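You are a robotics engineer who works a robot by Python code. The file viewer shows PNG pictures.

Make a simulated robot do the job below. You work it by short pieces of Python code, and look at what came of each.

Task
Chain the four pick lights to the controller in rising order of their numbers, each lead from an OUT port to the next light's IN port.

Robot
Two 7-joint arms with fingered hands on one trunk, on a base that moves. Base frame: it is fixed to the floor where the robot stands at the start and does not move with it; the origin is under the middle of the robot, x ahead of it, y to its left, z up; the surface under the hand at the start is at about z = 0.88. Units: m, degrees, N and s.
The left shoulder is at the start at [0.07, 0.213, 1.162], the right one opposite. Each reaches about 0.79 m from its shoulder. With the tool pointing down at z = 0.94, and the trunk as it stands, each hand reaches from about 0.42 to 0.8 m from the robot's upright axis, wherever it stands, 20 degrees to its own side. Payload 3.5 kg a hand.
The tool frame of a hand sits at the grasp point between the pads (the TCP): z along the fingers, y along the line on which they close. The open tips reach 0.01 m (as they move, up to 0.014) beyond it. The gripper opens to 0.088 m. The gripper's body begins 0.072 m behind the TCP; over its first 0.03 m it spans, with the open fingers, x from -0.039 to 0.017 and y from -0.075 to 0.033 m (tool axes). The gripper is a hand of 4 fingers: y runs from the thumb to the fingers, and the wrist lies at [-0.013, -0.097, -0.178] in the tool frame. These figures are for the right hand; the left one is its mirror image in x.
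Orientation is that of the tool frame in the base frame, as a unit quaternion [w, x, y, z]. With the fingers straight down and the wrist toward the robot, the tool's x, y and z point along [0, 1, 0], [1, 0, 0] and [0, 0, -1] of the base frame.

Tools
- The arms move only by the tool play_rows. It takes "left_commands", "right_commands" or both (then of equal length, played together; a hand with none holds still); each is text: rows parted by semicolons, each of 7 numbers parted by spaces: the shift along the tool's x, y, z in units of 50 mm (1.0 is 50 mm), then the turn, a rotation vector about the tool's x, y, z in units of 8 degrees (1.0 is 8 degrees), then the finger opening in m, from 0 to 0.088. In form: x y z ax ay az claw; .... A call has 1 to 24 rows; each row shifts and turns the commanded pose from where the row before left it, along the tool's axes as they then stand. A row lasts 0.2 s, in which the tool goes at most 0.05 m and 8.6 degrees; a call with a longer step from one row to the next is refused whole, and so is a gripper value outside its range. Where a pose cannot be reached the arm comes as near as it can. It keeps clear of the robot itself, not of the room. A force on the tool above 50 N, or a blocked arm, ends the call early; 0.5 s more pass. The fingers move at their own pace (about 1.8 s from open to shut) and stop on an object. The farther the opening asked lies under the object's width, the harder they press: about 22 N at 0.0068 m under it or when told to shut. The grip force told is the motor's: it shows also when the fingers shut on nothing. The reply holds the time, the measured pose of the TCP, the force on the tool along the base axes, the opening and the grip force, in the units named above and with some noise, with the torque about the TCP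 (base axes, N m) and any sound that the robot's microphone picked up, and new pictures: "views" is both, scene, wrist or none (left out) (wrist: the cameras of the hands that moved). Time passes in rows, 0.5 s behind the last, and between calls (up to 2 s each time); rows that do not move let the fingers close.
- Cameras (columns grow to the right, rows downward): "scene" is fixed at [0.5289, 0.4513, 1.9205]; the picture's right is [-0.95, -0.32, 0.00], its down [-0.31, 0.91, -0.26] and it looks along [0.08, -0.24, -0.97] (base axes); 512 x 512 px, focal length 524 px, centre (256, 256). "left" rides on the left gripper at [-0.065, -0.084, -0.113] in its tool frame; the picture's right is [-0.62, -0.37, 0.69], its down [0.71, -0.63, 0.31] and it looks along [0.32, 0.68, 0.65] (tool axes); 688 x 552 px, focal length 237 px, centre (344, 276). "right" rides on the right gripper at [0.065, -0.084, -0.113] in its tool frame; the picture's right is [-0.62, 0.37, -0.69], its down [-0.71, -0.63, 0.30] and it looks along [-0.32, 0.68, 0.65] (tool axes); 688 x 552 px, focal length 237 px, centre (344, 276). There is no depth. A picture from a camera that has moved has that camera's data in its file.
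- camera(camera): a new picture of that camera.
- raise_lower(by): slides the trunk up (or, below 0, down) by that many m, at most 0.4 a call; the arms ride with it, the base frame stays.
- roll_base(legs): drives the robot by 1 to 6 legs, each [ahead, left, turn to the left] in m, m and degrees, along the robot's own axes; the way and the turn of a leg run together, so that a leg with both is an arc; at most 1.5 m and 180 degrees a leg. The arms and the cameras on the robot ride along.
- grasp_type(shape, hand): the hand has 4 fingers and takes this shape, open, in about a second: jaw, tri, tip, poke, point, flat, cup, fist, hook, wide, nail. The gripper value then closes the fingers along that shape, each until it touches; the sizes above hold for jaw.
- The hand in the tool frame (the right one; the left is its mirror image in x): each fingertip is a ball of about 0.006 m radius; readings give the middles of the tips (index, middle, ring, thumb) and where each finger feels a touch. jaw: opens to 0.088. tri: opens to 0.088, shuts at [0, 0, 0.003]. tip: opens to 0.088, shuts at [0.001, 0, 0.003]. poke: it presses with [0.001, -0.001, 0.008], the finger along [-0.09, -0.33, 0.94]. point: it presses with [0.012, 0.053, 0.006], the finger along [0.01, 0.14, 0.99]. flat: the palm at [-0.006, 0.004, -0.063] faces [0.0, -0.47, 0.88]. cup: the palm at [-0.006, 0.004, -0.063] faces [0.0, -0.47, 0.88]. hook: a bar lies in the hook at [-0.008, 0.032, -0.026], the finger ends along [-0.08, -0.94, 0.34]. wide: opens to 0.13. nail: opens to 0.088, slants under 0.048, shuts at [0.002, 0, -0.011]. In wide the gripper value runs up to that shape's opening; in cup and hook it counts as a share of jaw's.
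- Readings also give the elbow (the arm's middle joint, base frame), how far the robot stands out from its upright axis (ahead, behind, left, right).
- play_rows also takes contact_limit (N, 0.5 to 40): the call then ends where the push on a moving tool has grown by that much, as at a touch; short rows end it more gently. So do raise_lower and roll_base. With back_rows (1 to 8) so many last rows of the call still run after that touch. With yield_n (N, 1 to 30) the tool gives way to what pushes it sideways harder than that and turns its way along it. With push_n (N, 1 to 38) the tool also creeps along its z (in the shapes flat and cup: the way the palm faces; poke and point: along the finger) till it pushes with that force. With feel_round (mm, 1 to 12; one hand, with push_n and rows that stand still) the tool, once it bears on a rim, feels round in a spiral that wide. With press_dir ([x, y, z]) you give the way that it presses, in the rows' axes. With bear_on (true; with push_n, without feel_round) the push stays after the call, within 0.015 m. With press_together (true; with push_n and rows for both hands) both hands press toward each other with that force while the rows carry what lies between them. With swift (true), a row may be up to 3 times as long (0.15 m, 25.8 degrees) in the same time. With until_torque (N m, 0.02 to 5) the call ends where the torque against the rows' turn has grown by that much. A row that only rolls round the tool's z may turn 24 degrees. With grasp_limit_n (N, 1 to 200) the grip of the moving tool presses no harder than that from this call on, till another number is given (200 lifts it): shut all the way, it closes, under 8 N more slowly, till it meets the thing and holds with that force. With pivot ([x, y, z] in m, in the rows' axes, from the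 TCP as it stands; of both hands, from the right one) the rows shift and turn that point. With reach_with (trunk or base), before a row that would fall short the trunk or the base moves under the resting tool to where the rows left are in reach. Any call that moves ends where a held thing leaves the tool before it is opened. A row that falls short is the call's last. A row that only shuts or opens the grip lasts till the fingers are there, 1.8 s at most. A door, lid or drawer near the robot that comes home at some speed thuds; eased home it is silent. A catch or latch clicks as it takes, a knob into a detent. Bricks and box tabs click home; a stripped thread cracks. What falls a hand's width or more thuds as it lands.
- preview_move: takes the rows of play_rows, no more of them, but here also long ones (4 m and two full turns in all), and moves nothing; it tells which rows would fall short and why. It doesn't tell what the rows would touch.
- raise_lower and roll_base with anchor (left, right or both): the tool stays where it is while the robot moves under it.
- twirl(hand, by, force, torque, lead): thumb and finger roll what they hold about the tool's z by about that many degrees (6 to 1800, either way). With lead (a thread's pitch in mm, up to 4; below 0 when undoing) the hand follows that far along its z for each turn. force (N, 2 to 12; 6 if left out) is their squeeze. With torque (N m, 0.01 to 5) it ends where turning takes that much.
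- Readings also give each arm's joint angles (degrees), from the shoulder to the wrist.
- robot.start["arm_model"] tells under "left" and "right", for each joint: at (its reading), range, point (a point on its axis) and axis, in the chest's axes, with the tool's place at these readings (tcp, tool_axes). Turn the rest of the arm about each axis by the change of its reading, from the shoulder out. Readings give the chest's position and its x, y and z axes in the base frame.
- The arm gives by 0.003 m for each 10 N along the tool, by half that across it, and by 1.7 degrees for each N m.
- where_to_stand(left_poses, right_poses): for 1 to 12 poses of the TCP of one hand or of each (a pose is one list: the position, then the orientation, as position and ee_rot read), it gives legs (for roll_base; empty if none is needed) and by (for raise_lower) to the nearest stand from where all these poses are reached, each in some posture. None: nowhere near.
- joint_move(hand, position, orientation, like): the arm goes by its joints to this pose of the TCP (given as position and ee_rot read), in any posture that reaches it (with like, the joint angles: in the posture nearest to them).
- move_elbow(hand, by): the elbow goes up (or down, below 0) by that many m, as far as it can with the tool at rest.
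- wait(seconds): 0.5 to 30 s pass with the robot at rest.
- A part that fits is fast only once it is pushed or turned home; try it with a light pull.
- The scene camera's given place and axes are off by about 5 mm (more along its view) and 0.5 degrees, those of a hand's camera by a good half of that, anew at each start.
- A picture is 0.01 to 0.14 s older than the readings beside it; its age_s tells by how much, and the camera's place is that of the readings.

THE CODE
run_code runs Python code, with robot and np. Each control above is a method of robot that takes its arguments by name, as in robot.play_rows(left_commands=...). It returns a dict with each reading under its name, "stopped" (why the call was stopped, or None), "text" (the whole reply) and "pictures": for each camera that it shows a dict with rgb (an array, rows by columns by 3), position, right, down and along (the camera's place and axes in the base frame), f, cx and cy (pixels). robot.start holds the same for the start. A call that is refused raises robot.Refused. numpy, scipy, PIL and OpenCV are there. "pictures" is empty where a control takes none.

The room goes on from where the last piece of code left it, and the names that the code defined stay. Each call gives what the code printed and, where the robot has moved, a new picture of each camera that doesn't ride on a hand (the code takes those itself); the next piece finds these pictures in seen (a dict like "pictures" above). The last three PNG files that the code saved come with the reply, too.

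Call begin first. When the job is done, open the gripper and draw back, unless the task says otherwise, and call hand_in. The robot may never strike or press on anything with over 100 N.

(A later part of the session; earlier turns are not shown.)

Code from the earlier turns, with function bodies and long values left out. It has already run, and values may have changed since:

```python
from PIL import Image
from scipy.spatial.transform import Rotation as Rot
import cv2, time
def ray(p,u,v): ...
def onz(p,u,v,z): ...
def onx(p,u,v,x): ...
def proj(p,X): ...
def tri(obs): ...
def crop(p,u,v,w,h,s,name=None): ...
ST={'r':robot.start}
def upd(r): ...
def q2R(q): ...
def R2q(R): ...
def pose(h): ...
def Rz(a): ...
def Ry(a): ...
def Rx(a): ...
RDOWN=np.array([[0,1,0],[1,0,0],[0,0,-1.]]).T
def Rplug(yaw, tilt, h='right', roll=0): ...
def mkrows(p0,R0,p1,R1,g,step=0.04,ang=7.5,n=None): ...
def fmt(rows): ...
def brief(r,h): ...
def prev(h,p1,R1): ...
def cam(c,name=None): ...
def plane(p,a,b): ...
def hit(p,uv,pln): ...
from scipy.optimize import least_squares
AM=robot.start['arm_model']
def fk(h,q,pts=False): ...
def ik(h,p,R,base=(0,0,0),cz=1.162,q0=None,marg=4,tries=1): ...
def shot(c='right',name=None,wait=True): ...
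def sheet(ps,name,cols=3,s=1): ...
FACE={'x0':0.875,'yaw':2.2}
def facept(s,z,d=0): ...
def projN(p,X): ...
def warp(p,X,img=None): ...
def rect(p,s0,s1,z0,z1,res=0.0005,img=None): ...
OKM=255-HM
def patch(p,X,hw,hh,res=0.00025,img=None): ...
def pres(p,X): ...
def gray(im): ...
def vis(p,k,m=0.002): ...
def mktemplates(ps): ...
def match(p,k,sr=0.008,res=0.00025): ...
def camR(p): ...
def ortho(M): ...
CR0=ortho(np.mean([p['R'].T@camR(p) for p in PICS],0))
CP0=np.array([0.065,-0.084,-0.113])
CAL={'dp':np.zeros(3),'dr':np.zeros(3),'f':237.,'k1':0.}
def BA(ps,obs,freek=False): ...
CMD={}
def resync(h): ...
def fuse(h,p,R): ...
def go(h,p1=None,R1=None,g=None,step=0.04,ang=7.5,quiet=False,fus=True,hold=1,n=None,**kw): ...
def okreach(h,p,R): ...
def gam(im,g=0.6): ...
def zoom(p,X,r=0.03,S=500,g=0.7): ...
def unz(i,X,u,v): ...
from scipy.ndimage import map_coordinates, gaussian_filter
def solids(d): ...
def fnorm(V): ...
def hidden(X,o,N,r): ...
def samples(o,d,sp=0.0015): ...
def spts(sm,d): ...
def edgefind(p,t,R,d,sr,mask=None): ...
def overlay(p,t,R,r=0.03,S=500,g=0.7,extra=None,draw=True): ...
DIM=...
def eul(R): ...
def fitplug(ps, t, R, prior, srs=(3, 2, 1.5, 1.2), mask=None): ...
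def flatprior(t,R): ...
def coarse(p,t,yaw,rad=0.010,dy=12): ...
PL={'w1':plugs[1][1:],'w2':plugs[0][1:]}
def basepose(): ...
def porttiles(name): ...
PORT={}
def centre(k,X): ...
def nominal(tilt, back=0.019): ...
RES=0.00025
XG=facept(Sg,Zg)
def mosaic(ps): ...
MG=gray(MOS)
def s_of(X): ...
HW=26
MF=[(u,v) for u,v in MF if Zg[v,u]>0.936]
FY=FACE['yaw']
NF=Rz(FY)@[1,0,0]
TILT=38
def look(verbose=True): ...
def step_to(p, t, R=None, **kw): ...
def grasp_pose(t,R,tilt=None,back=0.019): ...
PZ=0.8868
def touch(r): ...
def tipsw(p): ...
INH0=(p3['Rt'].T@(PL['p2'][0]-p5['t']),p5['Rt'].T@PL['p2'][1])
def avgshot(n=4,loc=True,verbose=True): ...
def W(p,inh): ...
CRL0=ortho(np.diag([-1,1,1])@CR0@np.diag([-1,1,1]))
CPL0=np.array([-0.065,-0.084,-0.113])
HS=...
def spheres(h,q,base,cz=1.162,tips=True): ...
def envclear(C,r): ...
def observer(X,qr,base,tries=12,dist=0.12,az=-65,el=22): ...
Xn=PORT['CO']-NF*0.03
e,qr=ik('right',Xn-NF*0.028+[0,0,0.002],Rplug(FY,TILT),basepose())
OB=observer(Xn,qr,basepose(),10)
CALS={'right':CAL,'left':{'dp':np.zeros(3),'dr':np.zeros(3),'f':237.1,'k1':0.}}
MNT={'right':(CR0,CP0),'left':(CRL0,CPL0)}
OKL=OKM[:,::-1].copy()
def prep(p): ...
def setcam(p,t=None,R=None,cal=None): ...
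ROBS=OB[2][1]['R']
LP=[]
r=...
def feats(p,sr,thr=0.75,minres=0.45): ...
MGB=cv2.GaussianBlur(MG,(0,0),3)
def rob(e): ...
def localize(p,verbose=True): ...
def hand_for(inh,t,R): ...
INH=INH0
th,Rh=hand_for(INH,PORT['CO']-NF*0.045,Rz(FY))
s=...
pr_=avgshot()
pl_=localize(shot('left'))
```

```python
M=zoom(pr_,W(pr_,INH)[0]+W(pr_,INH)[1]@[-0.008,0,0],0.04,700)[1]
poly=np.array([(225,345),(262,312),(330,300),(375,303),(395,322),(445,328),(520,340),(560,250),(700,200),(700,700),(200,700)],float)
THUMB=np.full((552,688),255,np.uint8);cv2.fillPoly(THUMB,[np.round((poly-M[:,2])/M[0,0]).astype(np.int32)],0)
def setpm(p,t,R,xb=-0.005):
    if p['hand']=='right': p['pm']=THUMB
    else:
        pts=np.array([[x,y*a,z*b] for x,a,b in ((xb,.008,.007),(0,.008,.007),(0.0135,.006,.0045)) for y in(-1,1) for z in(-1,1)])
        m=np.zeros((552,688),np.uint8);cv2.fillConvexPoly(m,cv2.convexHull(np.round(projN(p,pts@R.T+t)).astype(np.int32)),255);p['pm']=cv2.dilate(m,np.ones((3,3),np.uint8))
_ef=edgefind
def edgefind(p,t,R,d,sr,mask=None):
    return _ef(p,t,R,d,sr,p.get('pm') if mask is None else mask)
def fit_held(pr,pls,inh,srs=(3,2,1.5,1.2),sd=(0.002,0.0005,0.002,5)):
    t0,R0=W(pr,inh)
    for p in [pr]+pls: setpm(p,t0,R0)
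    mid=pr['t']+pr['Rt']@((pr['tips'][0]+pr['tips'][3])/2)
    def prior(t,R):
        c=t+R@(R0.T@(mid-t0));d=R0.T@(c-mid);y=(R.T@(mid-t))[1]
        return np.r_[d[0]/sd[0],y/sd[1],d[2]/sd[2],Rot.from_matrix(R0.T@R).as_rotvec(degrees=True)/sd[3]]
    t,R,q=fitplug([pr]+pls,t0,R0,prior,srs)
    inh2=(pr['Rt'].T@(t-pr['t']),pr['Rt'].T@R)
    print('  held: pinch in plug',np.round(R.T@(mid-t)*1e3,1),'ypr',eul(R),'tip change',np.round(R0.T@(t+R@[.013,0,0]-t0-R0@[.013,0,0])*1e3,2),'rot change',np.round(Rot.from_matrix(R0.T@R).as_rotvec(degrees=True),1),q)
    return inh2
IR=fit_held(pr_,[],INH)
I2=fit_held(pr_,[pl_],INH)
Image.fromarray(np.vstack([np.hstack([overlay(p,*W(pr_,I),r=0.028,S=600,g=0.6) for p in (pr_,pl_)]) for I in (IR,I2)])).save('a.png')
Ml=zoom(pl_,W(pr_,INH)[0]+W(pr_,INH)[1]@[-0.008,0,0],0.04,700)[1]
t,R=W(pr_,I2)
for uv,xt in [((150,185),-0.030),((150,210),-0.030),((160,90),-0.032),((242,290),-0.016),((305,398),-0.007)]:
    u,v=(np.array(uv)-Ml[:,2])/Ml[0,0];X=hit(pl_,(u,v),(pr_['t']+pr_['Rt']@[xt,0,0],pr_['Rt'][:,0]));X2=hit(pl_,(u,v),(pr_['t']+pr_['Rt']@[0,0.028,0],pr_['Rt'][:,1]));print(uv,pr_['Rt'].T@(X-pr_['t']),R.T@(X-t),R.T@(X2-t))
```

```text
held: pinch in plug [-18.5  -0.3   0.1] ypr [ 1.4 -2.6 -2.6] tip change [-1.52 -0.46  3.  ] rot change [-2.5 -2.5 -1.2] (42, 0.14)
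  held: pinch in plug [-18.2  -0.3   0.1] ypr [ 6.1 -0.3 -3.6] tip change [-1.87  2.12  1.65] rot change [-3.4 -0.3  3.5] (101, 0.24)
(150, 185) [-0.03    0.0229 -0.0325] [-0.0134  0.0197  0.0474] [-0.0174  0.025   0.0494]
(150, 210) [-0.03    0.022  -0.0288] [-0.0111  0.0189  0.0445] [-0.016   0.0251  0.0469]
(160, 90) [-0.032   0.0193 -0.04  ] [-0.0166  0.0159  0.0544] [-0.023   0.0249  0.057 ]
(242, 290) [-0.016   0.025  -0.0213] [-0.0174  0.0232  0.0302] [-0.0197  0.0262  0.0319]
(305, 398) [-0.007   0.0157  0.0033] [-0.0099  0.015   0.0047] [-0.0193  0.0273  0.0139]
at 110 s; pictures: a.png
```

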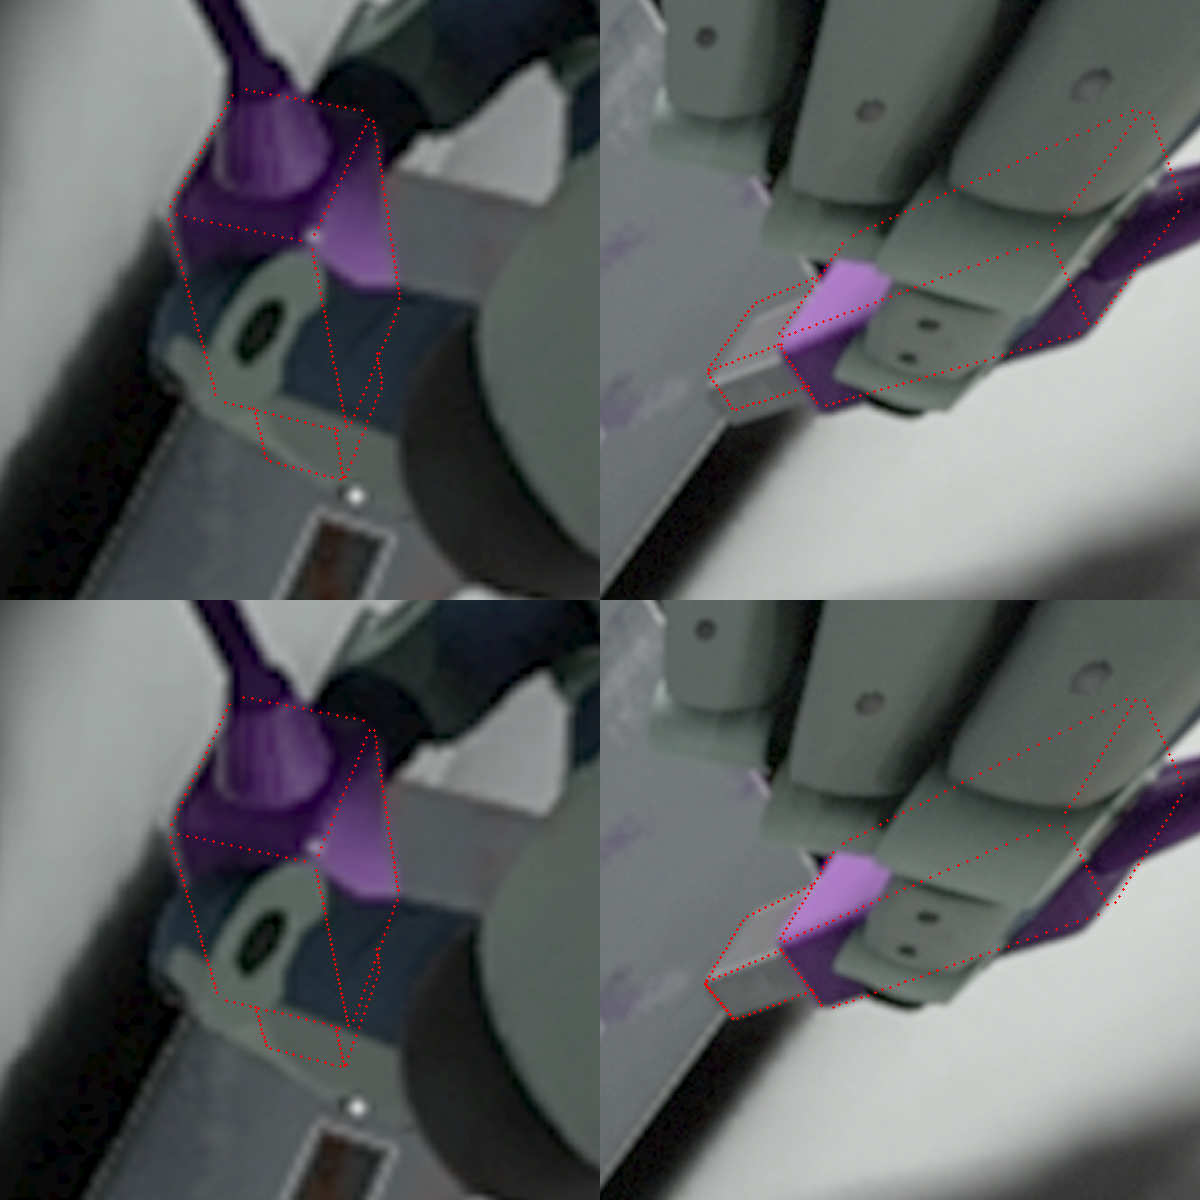

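```python
def toolview(p,pr):
    q={k:v for k,v in p.items() if k not in('pm',)};R=pr['Rt'];q['position']=R.T@(p['position']-pr['t'])
    for k in('right','down','along'): q[k]=R.T@p[k]
    return q
def setpm(p,t,R,xb=-0.006):
    if p['hand']=='right': p['pm']=THUMB;return
    pts=np.array([[x,y*a,z*b] for x,a,b in ((xb,.008,.007),(0,.008,.007),(0.0135,.006,.0045)) for y in(-1,1) for z in(-1,1)])
    m=np.zeros((552,688),np.uint8);cv2.fillConvexPoly(m,cv2.convexHull(np.round(projN(p,pts@R.T+t)).astype(np.int32)),255);p['pm']=cv2.dilate(m,np.ones((3,3),np.uint8))
def fit_tool(vs,inh,tips,srs=(3,2,1.5,1.2),sd=(0.002,0.0005,0.002,5)):
    t0,R0=inh
    for p in vs: setpm(p,t0,R0)
    mid=(tips[0]+tips[3])/2
    def prior(t,R):
        c=t+R@(R0.T@(mid-t0));d=R0.T@(c-mid);y=(R.T@(mid-t))[1]
        return np.r_[d[0]/sd[0],y/sd[1],d[2]/sd[2],Rot.from_matrix(R0.T@R).as_rotvec(degrees=True)/sd[3]]
    t,R,q=fitplug(vs,t0,R0,prior,srs);tn,Rn=nominal(TILT)
    print('  held: pinch in plug',np.round(R.T@(mid-t)*1e3,1),'tip vs nominal',np.round(Rn.T@(t+R@[.013,0,0]-tn-Rn@[.013,0,0])*1e3,2),'ypr vs nominal',eul(Rn.T@R),q)
    return t,R
VS=[toolview(pr_,pr_),toolview(pl_,pr_)]
for pos,R in [(PORT['CO']-NF*0.06+[0,0.01,0.06],Rz(FY)),(PORT['CO']-NF*0.065+[0,0.025,0.03],Rz(FY+35))]:
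    th,Rh=hand_for(INH,pos,R)
    if not okreach('right',th,Rh): continue
    go('right',th,Rh,step=0.015,ang=5,hold=2)
    a=look();b=localize(shot('left'));VS+=[toolview(b,a)]
I3=fit_tool(VS,INH,pr_['tips'])
Image.fromarray(np.vstack([np.hstack([overlay(p,*I3,r=0.028,S=600,g=0.6) for p in VS[i:i+2]]) for i in (0,2)])).save('a.png')
```

```text
r t=112.3 p [0.7705 0.4516 0.9913] F [0.9, 0.4, -0.4] T [-0.02, -0.01, -0.01] gap 0.0152 gf 22.0  
   err mm [-1.2 -1.6 -0. ] deg 0.2 J [114.0, -1.6, 53.0, 74.9, 21.7, 4.7, -93.7] cz 1.1664
    ['right_touch: [[0.001, 0.0083, 0.0007], -, -, [0.0017, -0.0065, 0.0005]]', "right joints allow a turn about the tool's z of: [120.0, -50.0]"]
  loc r n 15 d [-0.39 -0.27 -0.54  0.28  0.05 -0.14] med px 0.04 sd [0.24 0.13 0.13]
  loc l n 27 d [ 1.21  0.11 -0.06 -0.42 -0.14  0.46] med px 0.04 sd [0.27 0.12 0.12]
r t=114.3 p [0.7709 0.4582 0.9612] F [-0.5, -0.8, 0.0] T [0.01, -0.02, -0.01] gap 0.0152 gf 21.7  
   err mm [ 0.1  1.7 -0.1] deg 0.3 J [104.9, 0.8, 45.6, 58.8, -3.0, -28.5, -119.7] cz 1.1664
    ['right_touch: [[0.0013, 0.0091, 0.0026], -, -, [0.0005, -0.0066, 0.0006]]', "right joints allow a turn about the tool's z of: [190.0, -40.0]"]
  loc r n 30 d [ 0.61 -0.52  0.27  0.31  0.45 -0.2 ] med px 0.01 sd [0.13 0.12 0.09]
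  loc l n 27 d [ 1.34  0.2  -0.14 -0.41  0.06  0.61] med px 0.04 sd [0.27 0.12 0.12]
  held: pinch in plug [-18.9  -1.4   0.5] tip vs nominal [-1.67  0.45  0.05] ypr vs nominal [-1.1 -0.4 -3.2] (159, 0.26)
at 114 s; pictures: scene, a.png
```

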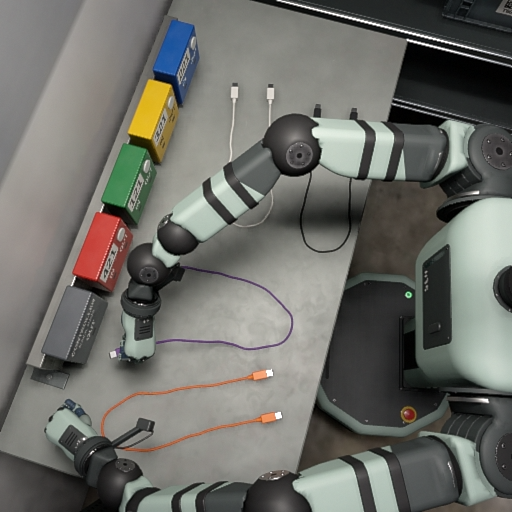

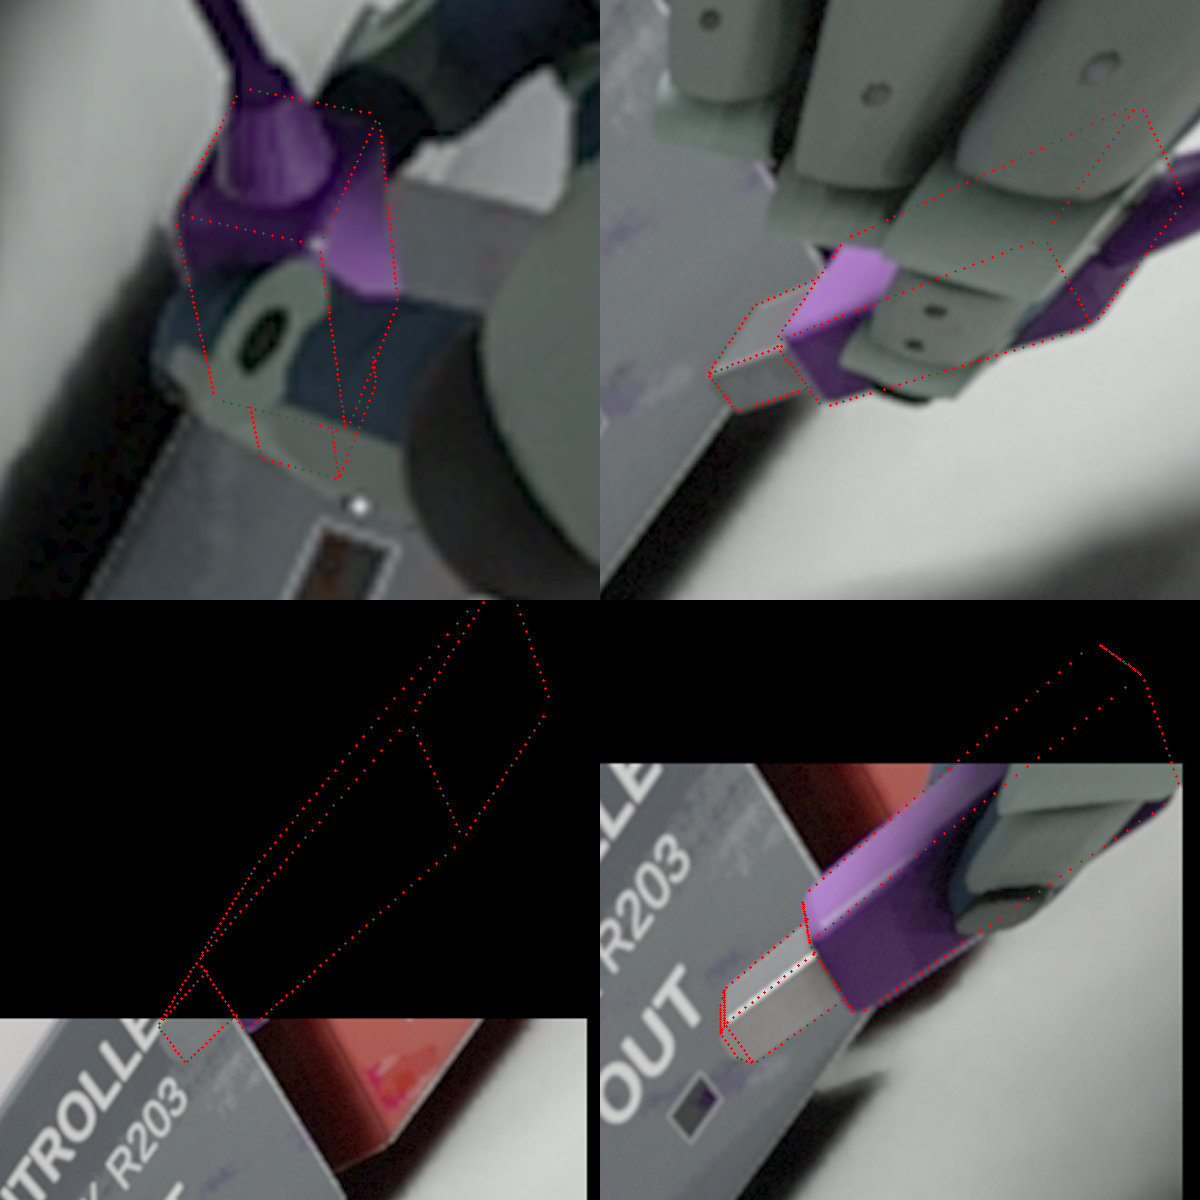

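```python
INH=I3;NOSE=0.0132
def plugerr(p,k,inh=None):
    t,R=W(p,inh or INH);tip=t+R@[NOSE,0,0];Rf=Rz(FY)
    return np.round(Rf.T@(tip-PORT[k])*1e3,2),eul(Rf.T@R)
def aim(k,gap,n=3,tol=0.35,first=True):
    th,Rh=hand_for(INH,PORT[k]-NF*(NOSE+gap),Rz(FY))
    if first: go('right',th-NF*0.012,Rh,step=0.015,ang=5,hold=2,quiet=True)
    p=look(False)
    for i in range(n):
        e,a=plugerr(p,k);print('  tip rel port',e,a,'n',p['nloc'])
        if abs(e[0]+gap*1e3)<1.5 and max(abs(e[1:]))<tol and max(abs(a))<0.6: return p
        r=step_to(p,th,Rh,step=0.004,quiet=True,contact_limit=4);p=look(False)
        if r['stopped']: break
    print('  tip rel port',*plugerr(p,k),'n',p['nloc']);return p
p=aim('CO',0.005)
b=localize(shot('left'))
def portbox(k): return [PORT[k]+Rz(FY)@[0,y,z] for y in(-.0063,.0063) for z in (-.0046,.0046)]
def both(p,b,k,name='a.png',draw=True): Image.fromarray(np.hstack([overlay(q,*W(p,INH),r=0.035,S=700,g=0.6,extra=portbox(k),draw=draw) for q in (p,b)])).save(name)
both(p,b,'CO')
```

```text
tip rel port [-17.18   1.18   0.05] [0.1 0.1 0. ] n 10
  tip rel port [-5.54  0.28 -1.69] [ 0.2  0.1 -0. ] n 10
  tip rel port [-4.33  0.09  1.12] [-0.3 -0.5 -0. ] n 7
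  tip rel port [-5.82 -0.95 -0.85] [0.3 0.4 0.2] n 8
  loc l n 24 d [ 1.23  0.08 -0.04 -0.12  0.04  0.54] med px 0.05 sd [0.28 0.13 0.13]
at 119 s; pictures: scene, a.png
```

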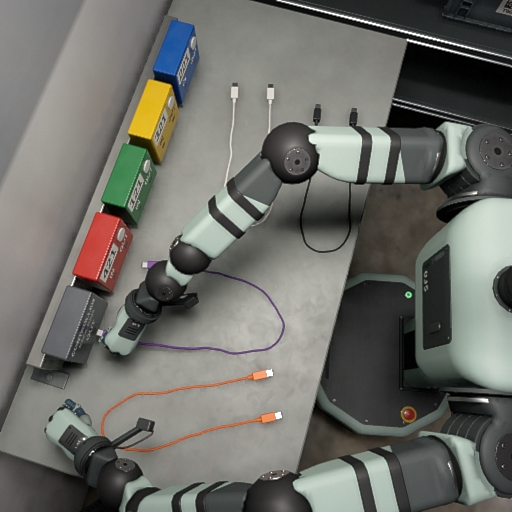

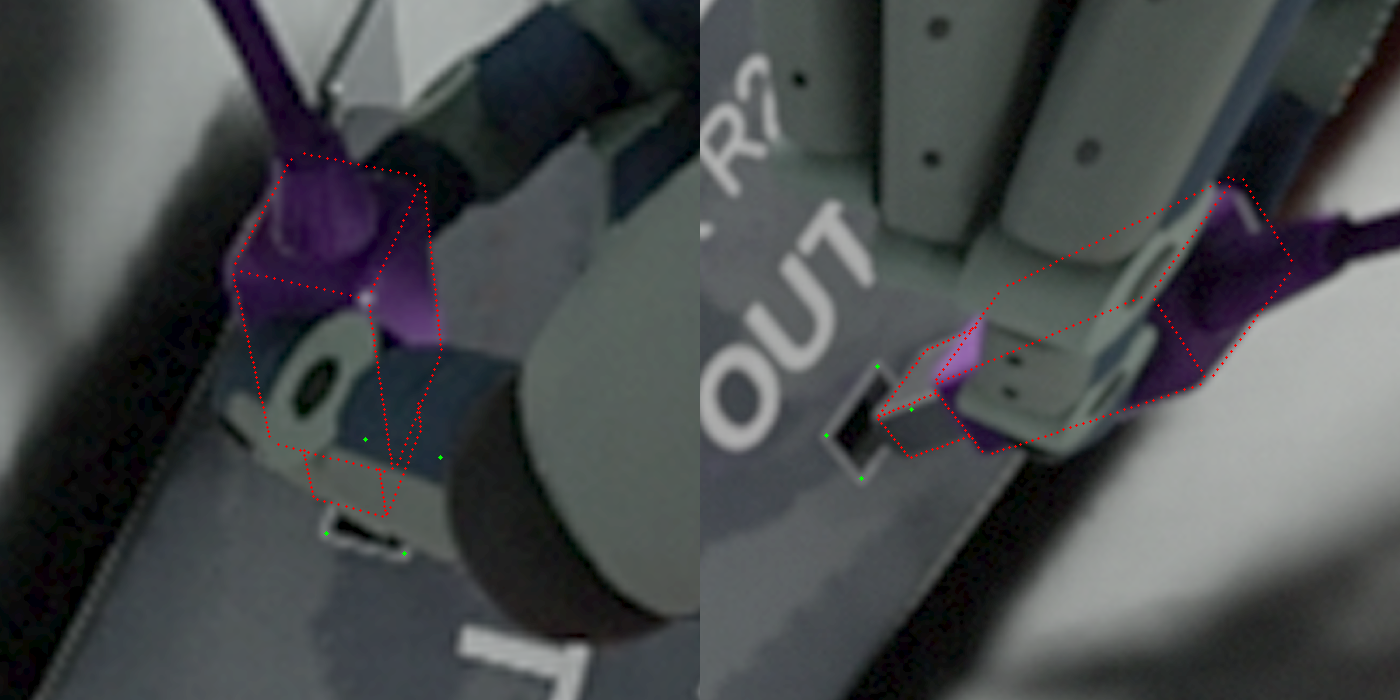

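```python
def rel(d,step=0.002,quiet=True,hold=2,**kw):
    c=CMD['right'];return go('right',c[0]+Rz(FY)@(np.array(d)/1e3),c[1],fus=False,step=step,quiet=quiet,hold=hold,**kw)
for d in ([0,0,0],[0,0.4,0.4],[0,0,0],[0.5,0,0],[0.5,0,0],[0,0.2,0.2]):
    r=rel(d);p=look(False);print(d,*plugerr(p,'CO'),np.round((np.array(r['right_position'])-CMD['right'][0])*1e3,1),r['chest position'],r['right_joint angles'])
```

```text
[0, 0, 0] [-5.85 -0.93 -0.73] [0.3 0.3 0.2] [-0.4 -0.1 -1.1] [0.1883, 0.1983, 1.1657] [102.4, -0.2, 49.2, 63.2, 10.9, 1.2, -101.5]
[0, 0.4, 0.4] [-5.57  0.52 -0.85] [0.2 0.4 0.2] [-0.1  1.1 -2.1] [0.1883, 0.1983, 1.1657] [102.3, -0.5, 49.2, 62.9, 10.9, 1.1, -101.4]
[0, 0, 0] [-5.35  0.32 -0.74] [0.3 0.3 0.3] [-0.  1. -2.] [0.1883, 0.1983, 1.1657] [102.3, -0.5, 49.2, 62.9, 10.9, 1.1, -101.4]
[0.5, 0, 0] [-5.31  0.3  -0.72] [0.3 0.3 0.2] [-0.4  0.9 -2. ] [0.1883, 0.1983, 1.1657] [102.3, -0.5, 49.2, 62.9, 10.9, 1.1, -101.4]
[0.5, 0, 0] [-4.74  0.48  0.27] [0.3 0.3 0.2] [-0.3  0.3 -0.9] [0.1883, 0.1983, 1.1657] [102.4, -0.5, 49.2, 62.7, 11.0, 0.9, -101.4]
[0, 0.2, 0.2] [-4.77  0.51  0.25] [0.3 0.3 0.2] [-0.4  0.1 -1.1] [0.1883, 0.1983, 1.1657] [102.4, -0.5, 49.2, 62.7, 11.0, 0.9, -101.4]
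at 124 s; pictures: scene
```

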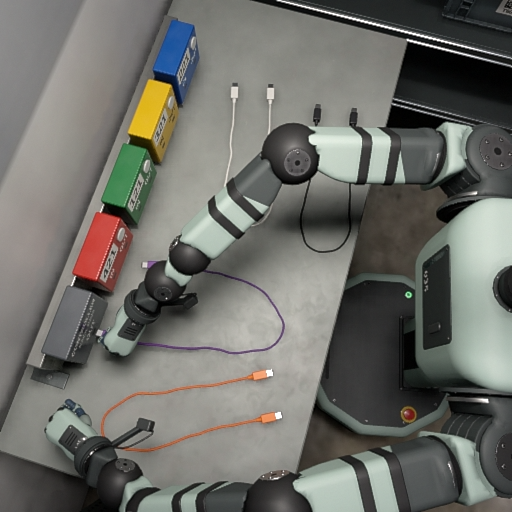

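```python
def extra(r): return [l for l in r['text'].split('\n') if not l.startswith(('left_','right_','clock','trunk travel','robot x','stands out','chest ','right joints','left joints'))]
r=rel([7,0,0],step=0.001,contact_limit=6,quiet=False);p=look(False);print(*plugerr(p,'CO'))
if not r['stopped']:
    r=rel([12,0,0],step=0.001,contact_limit=6,quiet=False);p=look(False);print(*plugerr(p,'CO'))
b=localize(shot('left'));both(p,b,'CO')
```

```text
r t=125.8 p [0.8233 0.4425 0.9319] F [-2.4, 0.4, -1.2] T [0.03, 0.02, 0.0] gap 0.0139 gf 21.8  
   err mm [ 0.5 -0.9  0.3] deg 0.4 J [101.9, -1.0, 48.9, 60.3, 10.6, -0.9, -101.7] cz 1.1657
    ['right_touch: [[0.001, 0.0072, 0.0026], -, -, [0.0003, -0.0086, 0.0022]]', "right joints allow a turn about the tool's z of: [120.0, -40.0]"]
[2.2  0.02 1.65] [0.3 0.3 0.2]
  RESYNC stopped in row 8 (right hand): the force on the tool changed by as much as was asked; the commanded pose now lies on the row's line, as far along as the tool got
r t=127.9 p [0.8234 0.4436 0.9325] F [-2.8, -0.9, 0.2] T [-0.02, 0.03, -0.02] gap 0.014 gf 21.5 STOP: stopped in row 8 (right hand): the force on the tool changed by as much as was asked; the commanded pose now lies on the row's line, as far along as the tool got
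   err mm [-11.4  -0.3   0.9] deg 0.6 J [101.6, -1.5, 48.7, 58.8, 10.6, -2.2, -101.6] cz 1.1652
    ['right_touch: [[0.0014, 0.0073, 0.0021], -, -, [0.0018, -0.0085, 0.0023]]', "right joints allow a turn about the tool's z of: [120.0, -30.0]", "stopped in row 8 (right hand): the force on the tool changed by as much as was asked; the commanded pose now lies on the row's line, as far along as the tool got"]
[3.37 0.96 1.41] [0.5 0.6 0.1]
  loc l n 17 d [ 0.87 -0.27 -0.58  0.09 -0.04  0.29] med px 0.06 sd [0.31 0.16 0.14]
at 128 s; pictures: scene, a.png
```

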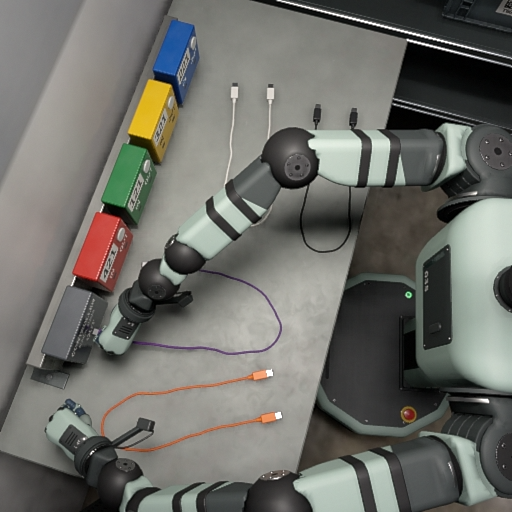

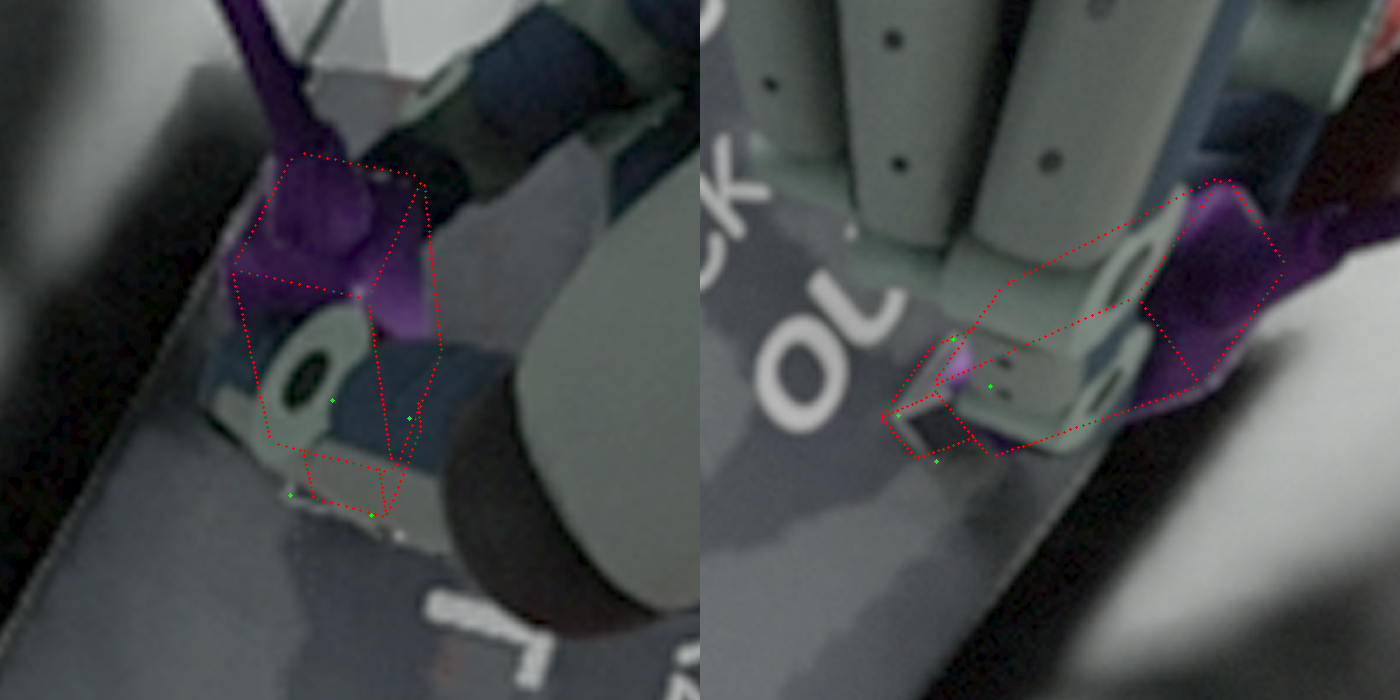

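```python
pa,ba=p,b
r=rel([0,-0.6,-1.0],quiet=False);p=look(False);print(*plugerr(p,'CO'))
r=rel([13,0,0],step=0.001,contact_limit=12,quiet=False);p=look(False);print(*plugerr(p,'CO'))
b=localize(shot('left'))
X=PORT['CO']-NF*0.008
Image.fromarray(np.vstack([np.hstack([zoom(q,X,0.03,600,0.6)[0] for q in qq]) for qq in ((pa,ba),(p,b))])).save('a.png')
```

```text
r t=128.6 p [0.8231 0.4434 0.93  ] F [-4.2, -0.2, -0.1] T [-0.01, 0.02, -0.02] gap 0.0139 gf 22.6  
   err mm [-0.3  0.4 -1.5] deg 0.5 J [101.6, -1.4, 48.6, 59.3, 10.6, -1.3, -101.5] cz 1.1652
    ['right_touch: [[0.0004, 0.0086, 0.0022], -, -, [0.0007, -0.0078, 0.0016]]', "right joints allow a turn about the tool's z of: [120.0, -40.0]"]
[3.66 0.23 0.99] [0.1 0.3 0. ]
  RESYNC stopped in row 16 (right hand): the force on the tool changed by as much as was asked; the commanded pose now lies on the row's line, as far along as the tool got
r t=132.2 p [0.8299 0.4476 0.93  ] F [-6.6, -1.1, 1.8] T [-0.01, 0.01, -0.06] gap 0.0145 gf 22.1 STOP: stopped in row 16 (right hand): the force on the tool changed by as much as was asked; the commanded pose now lies on the row's line, as far along as the tool got
   err mm [-6.5  4.  -1.5] deg 0.4 J [100.5, -2.9, 48.0, 55.1, 10.4, -4.4, -101.5] cz 1.1647
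    ['right_touch: [[0.0012, 0.0077, 0.0019], -, -, [0.0022, -0.009, 0.0023]]', "right joints allow a turn about the tool's z of: [110.0, -30.0]", "stopped in row 16 (right hand): the force on the tool changed by as much as was asked; the commanded pose now lies on the row's line, as far along as the tool got"]
[ 9.86  2.3  -0.7 ] [ 0.4  0.8 -0.3]
  loc l n 13 d [ 0.75  0.01 -0.38 -0.75  0.21  0.33] med px 0.04 sd [0.34 0.19 0.15]
at 132 s; pictures: scene, a.png
```

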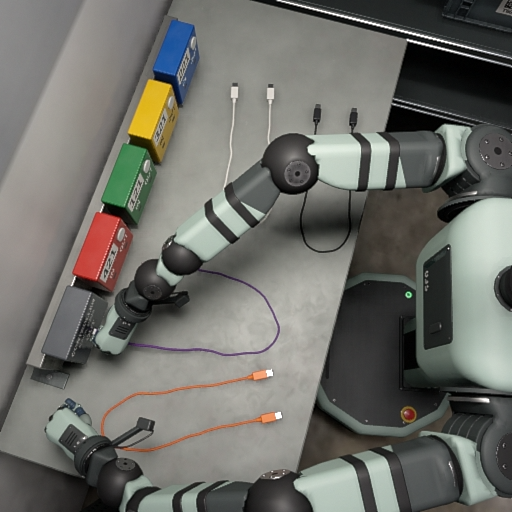

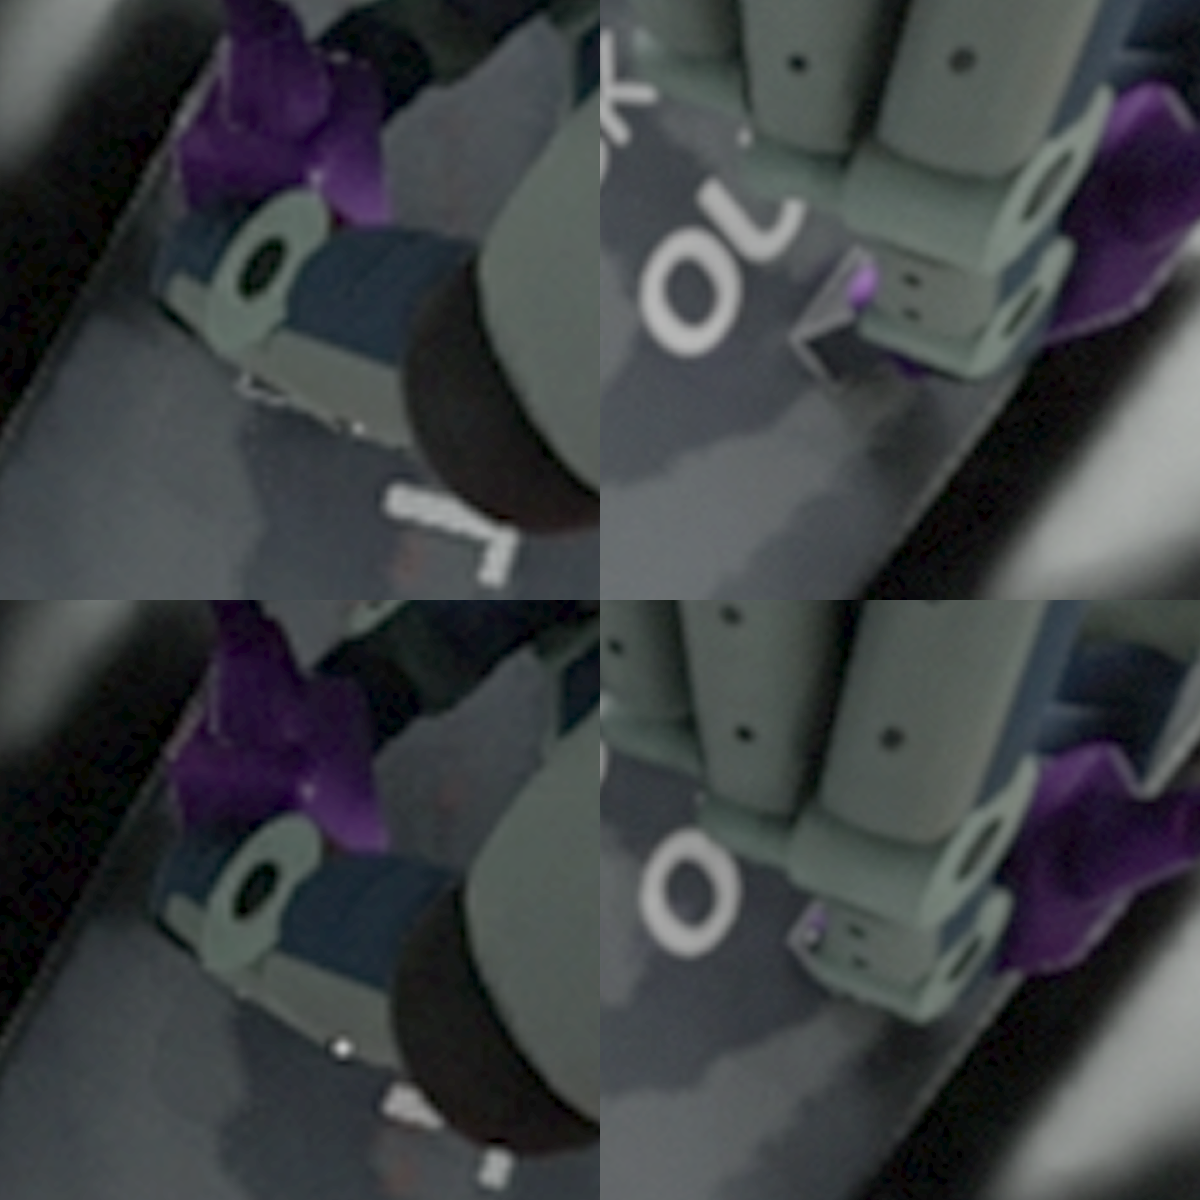

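```python
def depth(ps,k,d0,verbose=True):
    # plug on the port axis; search how deep its tip is
    R=Rz(FY);ds=np.arange(d0-5,d0+3.01,0.1);out=[]
    for p in ps:
        if 'gx' not in p:
            sm=gaussian_filter(np.sqrt(p['rgb'].astype(np.float32)+8)*16,(0.7,0.7,0));p['gy'],p['gx']=np.gradient(sm,axis=(0,1))
        t=PORT[k]+NF*(d0/1e3-NOSE);sm=[s for s in samples(R.T@(p['position']-t),DIM,0.0007) if s[0]==0 and s[1]<4 and s[2]<4];X,E=spts(sm,DIM);Xw=X@R.T
        dv=projN(p,Xw+t+E@R.T*1e-4)-projN(p,Xw+t);dv/=np.linalg.norm(dv,axis=1)[:,None];sc=[]
        for d in ds:
            uv=projN(p,Xw+PORT[k]+NF*(d/1e3-NOSE))
            g=np.stack([-map_coordinates(p['gx'][...,c],uv.T[::-1],order=1)*dv[:,1]+map_coordinates(p['gy'][...,c],uv.T[::-1],order=1)*dv[:,0] for c in range(3)],-1)
            sc.append(np.sqrt(np.linalg.norm(g,axis=1)).mean())
        out.append(round(ds[np.argmax(sc)],1))
    return out
def seated(k,d): return PORT[k]+NF*(d/1e3-NOSE),Rz(FY)
print(depth([p,b],'CO',9))
r=rel([0,-2,0.5],quiet=False);p=look(False);print(*plugerr(p,'CO'))
r=rel([10,-1,0],step=0.001,contact_limit=14,quiet=False);p=look(False);print(*plugerr(p,'CO'))
b=localize(shot('left'));ds=depth([p,b],'CO',12);print(ds)
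Image.fromarray(np.vstack([np.hstack([overlay(q,*seated('CO',ds[0]),r=0.035,S=600,g=0.6,draw=d) for q in (p,b)]) for d in (0,1)])).save('a.png')
```

```text
[np.float64(4.0), np.float64(10.4)]
r t=133.1 p [0.8295 0.4474 0.9301] F [-6.6, 0.0, 0.1] T [-0.02, 0.01, -0.03] gap 0.0144 gf 22.2  
   err mm [-0.5  1.8 -0.4] deg 0.0 J [100.6, -2.7, 47.9, 55.4, 10.3, -4.4, -101.5] cz 1.1647
    ['right_touch: [[0.0005, 0.0082, 0.0017], -, -, [0.0006, -0.0075, 0.0019]]', "right joints allow a turn about the tool's z of: [110.0, -30.0]"]
[ 9.35  2.15 -0.49] [ 0.4  0.8 -0.3]
r t=135.9 p [0.835  0.4456 0.9299] F [-12.6, -0.8, 1.3] T [-0.06, 0.06, 0.05] gap 0.0148 gf 22.0  
   err mm [-5.   0.5 -0.6] deg 0.5 J [99.7, -3.4, 47.5, 52.2, 9.8, -6.8, -101.8] cz 1.1649
    ['right_touch: [[0.0011, 0.0082, 0.0015], -, -, [0.0023, -0.0079, 0.0019]]', "right joints allow a turn about the tool's z of: [110.0, -20.0]", 'heard: snap']
[15.3   1.48  0.05] [ 0.8  1.1 -0.2]
  loc l n 13 d [ 1.02  0.11  0.69 -0.81  0.09  0.43] med px 0.05 sd [0.35 0.19 0.15]
[np.float64(13.8), np.float64(11.3)]
at 136 s; pictures: scene, a.png
```

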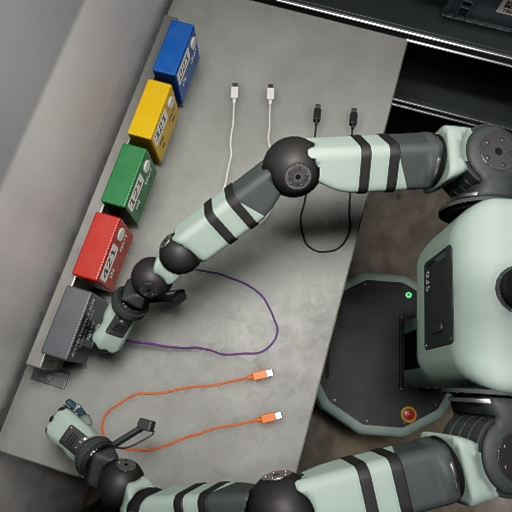

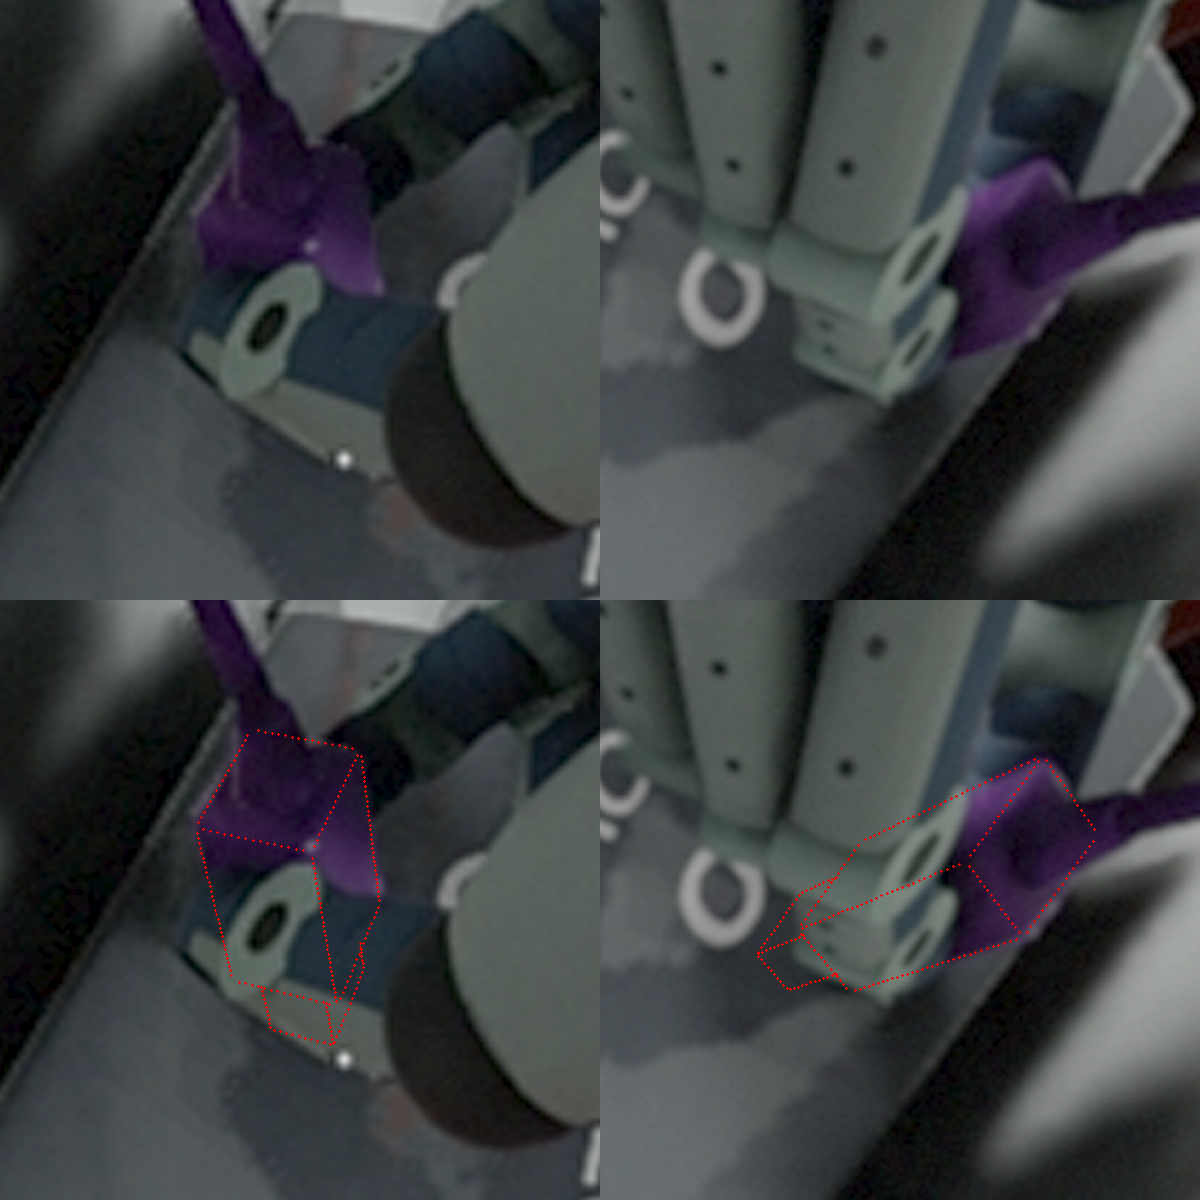

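```python
def Fx(r): return np.array(r['right_ft_force'])@NF
for i in range(6):
    r=rel([-2.5,0,0],step=0.001,hold=3);p=look(False);print(round(Fx(r),1),r['right_ft_force'],*plugerr(p,'CO'),extra(r))
    if Fx(r)>1.5: break
print(depth([p],'CO',12))
```

```text
-9.4 [-9.4, -1.0, 2.6] [14.99  1.44 -0.  ] [ 0.7  0.9 -0.2] []
-4.6 [-4.6, 0.7, 0.2] [14.17  0.85  0.07] [ 0.6  0.8 -0.2] []
-0.7 [-0.8, 2.5, -1.1] [13.2   0.17  0.2 ] [ 0.5  0.7 -0. ] []
1.9 [1.7, 4.4, -2.1] [12.17 -0.82  0.16] [ 0.4  0.6 -0. ] []
[np.float64(13.7)]
at 141 s; pictures: scene
```

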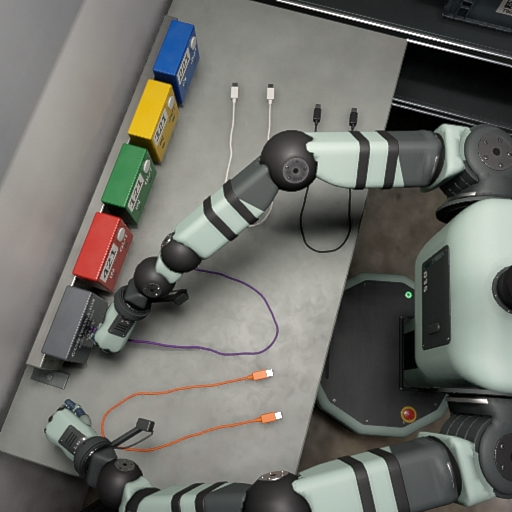

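```python
r=rel([3,2.5,0.5],step=0.001,hold=3);print(r['right_ft_force'])
r=go('right',g=0.034,fus=False,hold=2)
r=rel([-12,0,28],step=0.006,contact_limit=5,quiet=False)
p=look();b=localize(shot('left'));print(depth([p,b],'CO',12))
Image.fromarray(np.vstack([np.hstack([overlay(q,*seated('CO',13.2),r=0.035,S=600,g=0.6,draw=d) for q in (p,b)]) for d in (0,1)])).save('a.png')
```

```text
[-3.4, -0.1, -0.7]
r t=144.4 p [0.8356 0.4456 0.9306] F [-0.1, 0.3, 0.4] T [-0.04, -0.05, 0.0] gap 0.0324 gf 0.1  
   err mm [ 2.7 -1.6 -0.4] deg 0.3 J [100.5, -2.9, 47.4, 54.3, 9.8, -5.0, -101.3] cz 1.1655
    ["right joints allow a turn about the tool's z of: [110.0, -30.0]"]
r t=146.2 p [0.823  0.4443 0.9585] F [-0.6, -0.7, -0.4] T [-0.03, -0.03, -0.01] gap 0.0324 gf 0.1  
   err mm [ 2.1 -2.4 -0.5] deg 0.3 J [105.7, -1.3, 48.4, 61.1, 11.8, -3.4, -99.0] cz 1.1655
    ["right joints allow a turn about the tool's z of: [120.0, -40.0]"]
  loc r n 4 d [-0.15 -0.47 -0.52  0.13  0.04 -0.03] med px 0.03 sd [0.58 0.24 0.11]
  loc l n 14 d [ 1.15 -0.01  0.46 -0.8   0.06  0.56] med px 0.08 sd [0.37 0.21 0.15]
[np.float64(12.3), np.float64(11.5)]
at 146 s; pictures: scene, a.png
```

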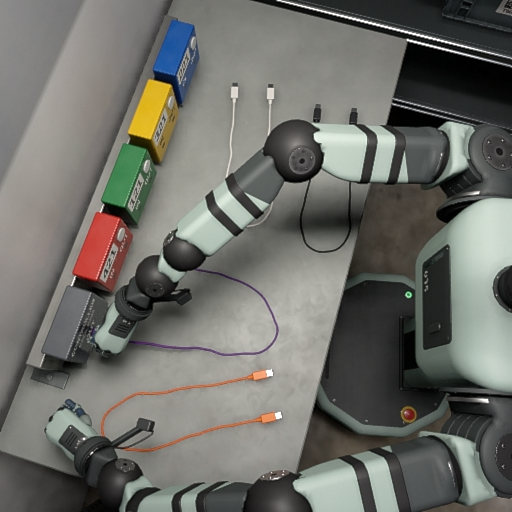

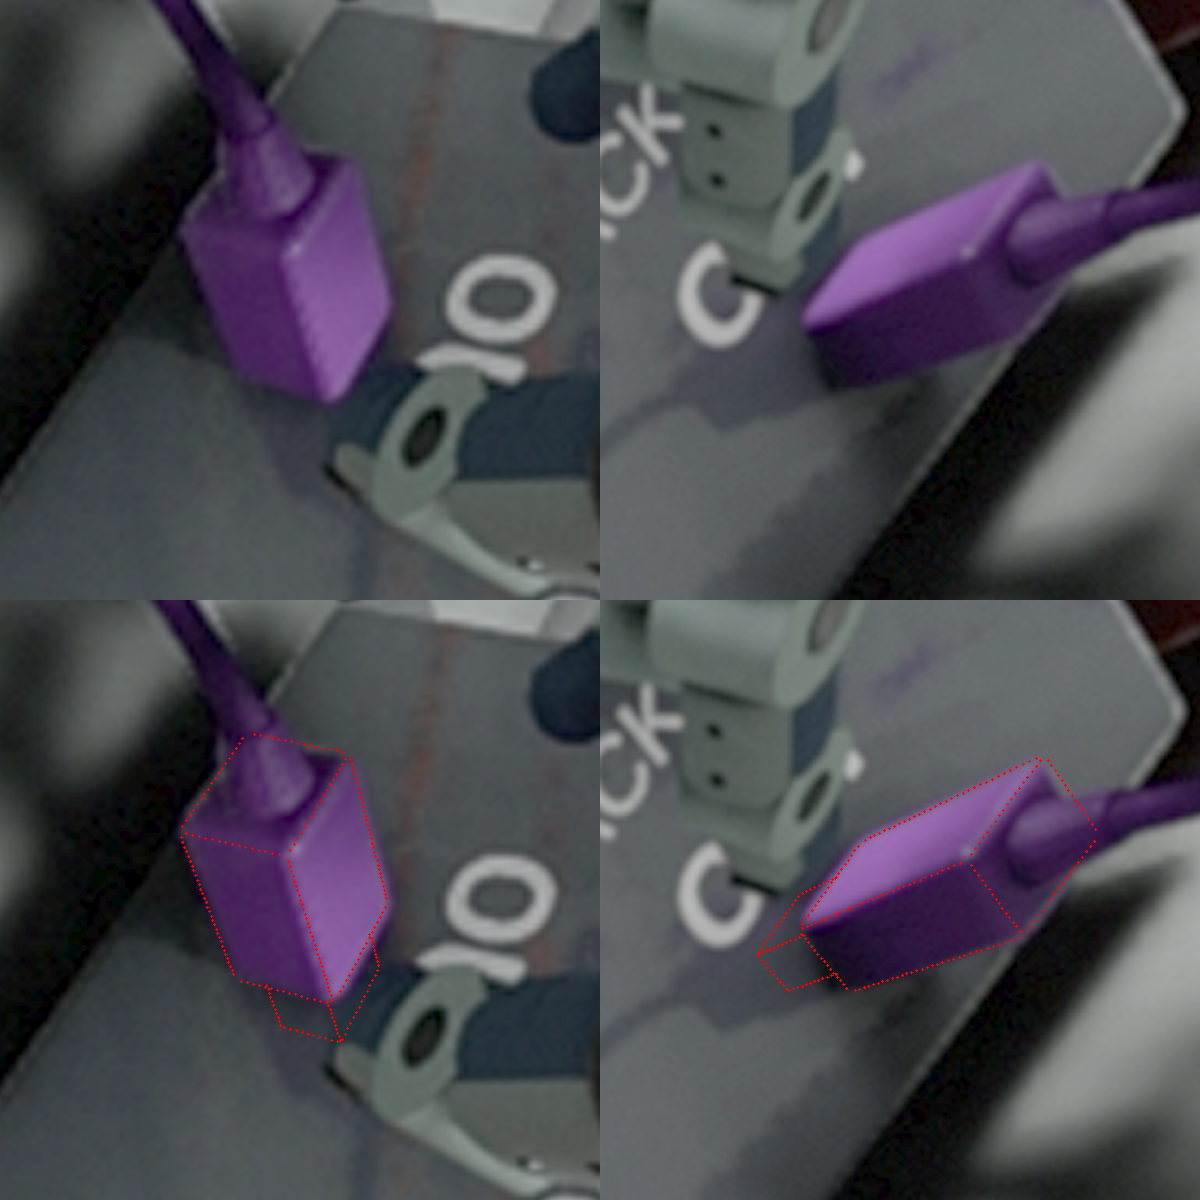

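```python
RL=Rz(-14)@Ry(-24)@RDOWN
go('left',[0.76,0.59,1.0],RL,step=0.02,quiet=True)
def hover(name,search=0.006,dy=6,h=0.04):
    tg,Rg=grasp_pose(*PL[name])
    if not okreach('right',tg+[0,0,h],Rg): return None
    go('right',tg+[0,0,h],Rg,g=0.034,hold=3,step=0.02,quiet=True)
    p=look();t,R=coarse(p,np.r_[PL[name][0][:2],PZ],eul(PL[name][1])[0],search,dy);t,R,q=fitplug([p],t,R,flatprior);print(t,eul(R),q,'moved',np.round((t-PL[name][0])*1e3,1))
    PL[name]=(t,R)
    Image.fromarray(np.hstack([overlay(p,t,R,r=0.04,S=552),gam(p['rgb'],0.7)])).save('a.png');return p
c=CMD['right'];go('right',c[0]+[-0.03,-0.01,0.03],step=0.02,quiet=True)
go('right',[0.78,0.29,0.985],Rplug(18,TILT),step=0.02,quiet=True)
ph=hover('p1')
```

```text
loc r n 6 d [ 0.44 -0.88 -0.25 -0.05 -0.06 -0.14] med px 0.03 sd [0.3  0.23 0.1 ]
[0.8167 0.2883 0.8861] [17.3  0.1 -0.1] (122, 0.26) moved [ 1.2  1.3 -0.6]
at 153 s; pictures: scene, a.png
```

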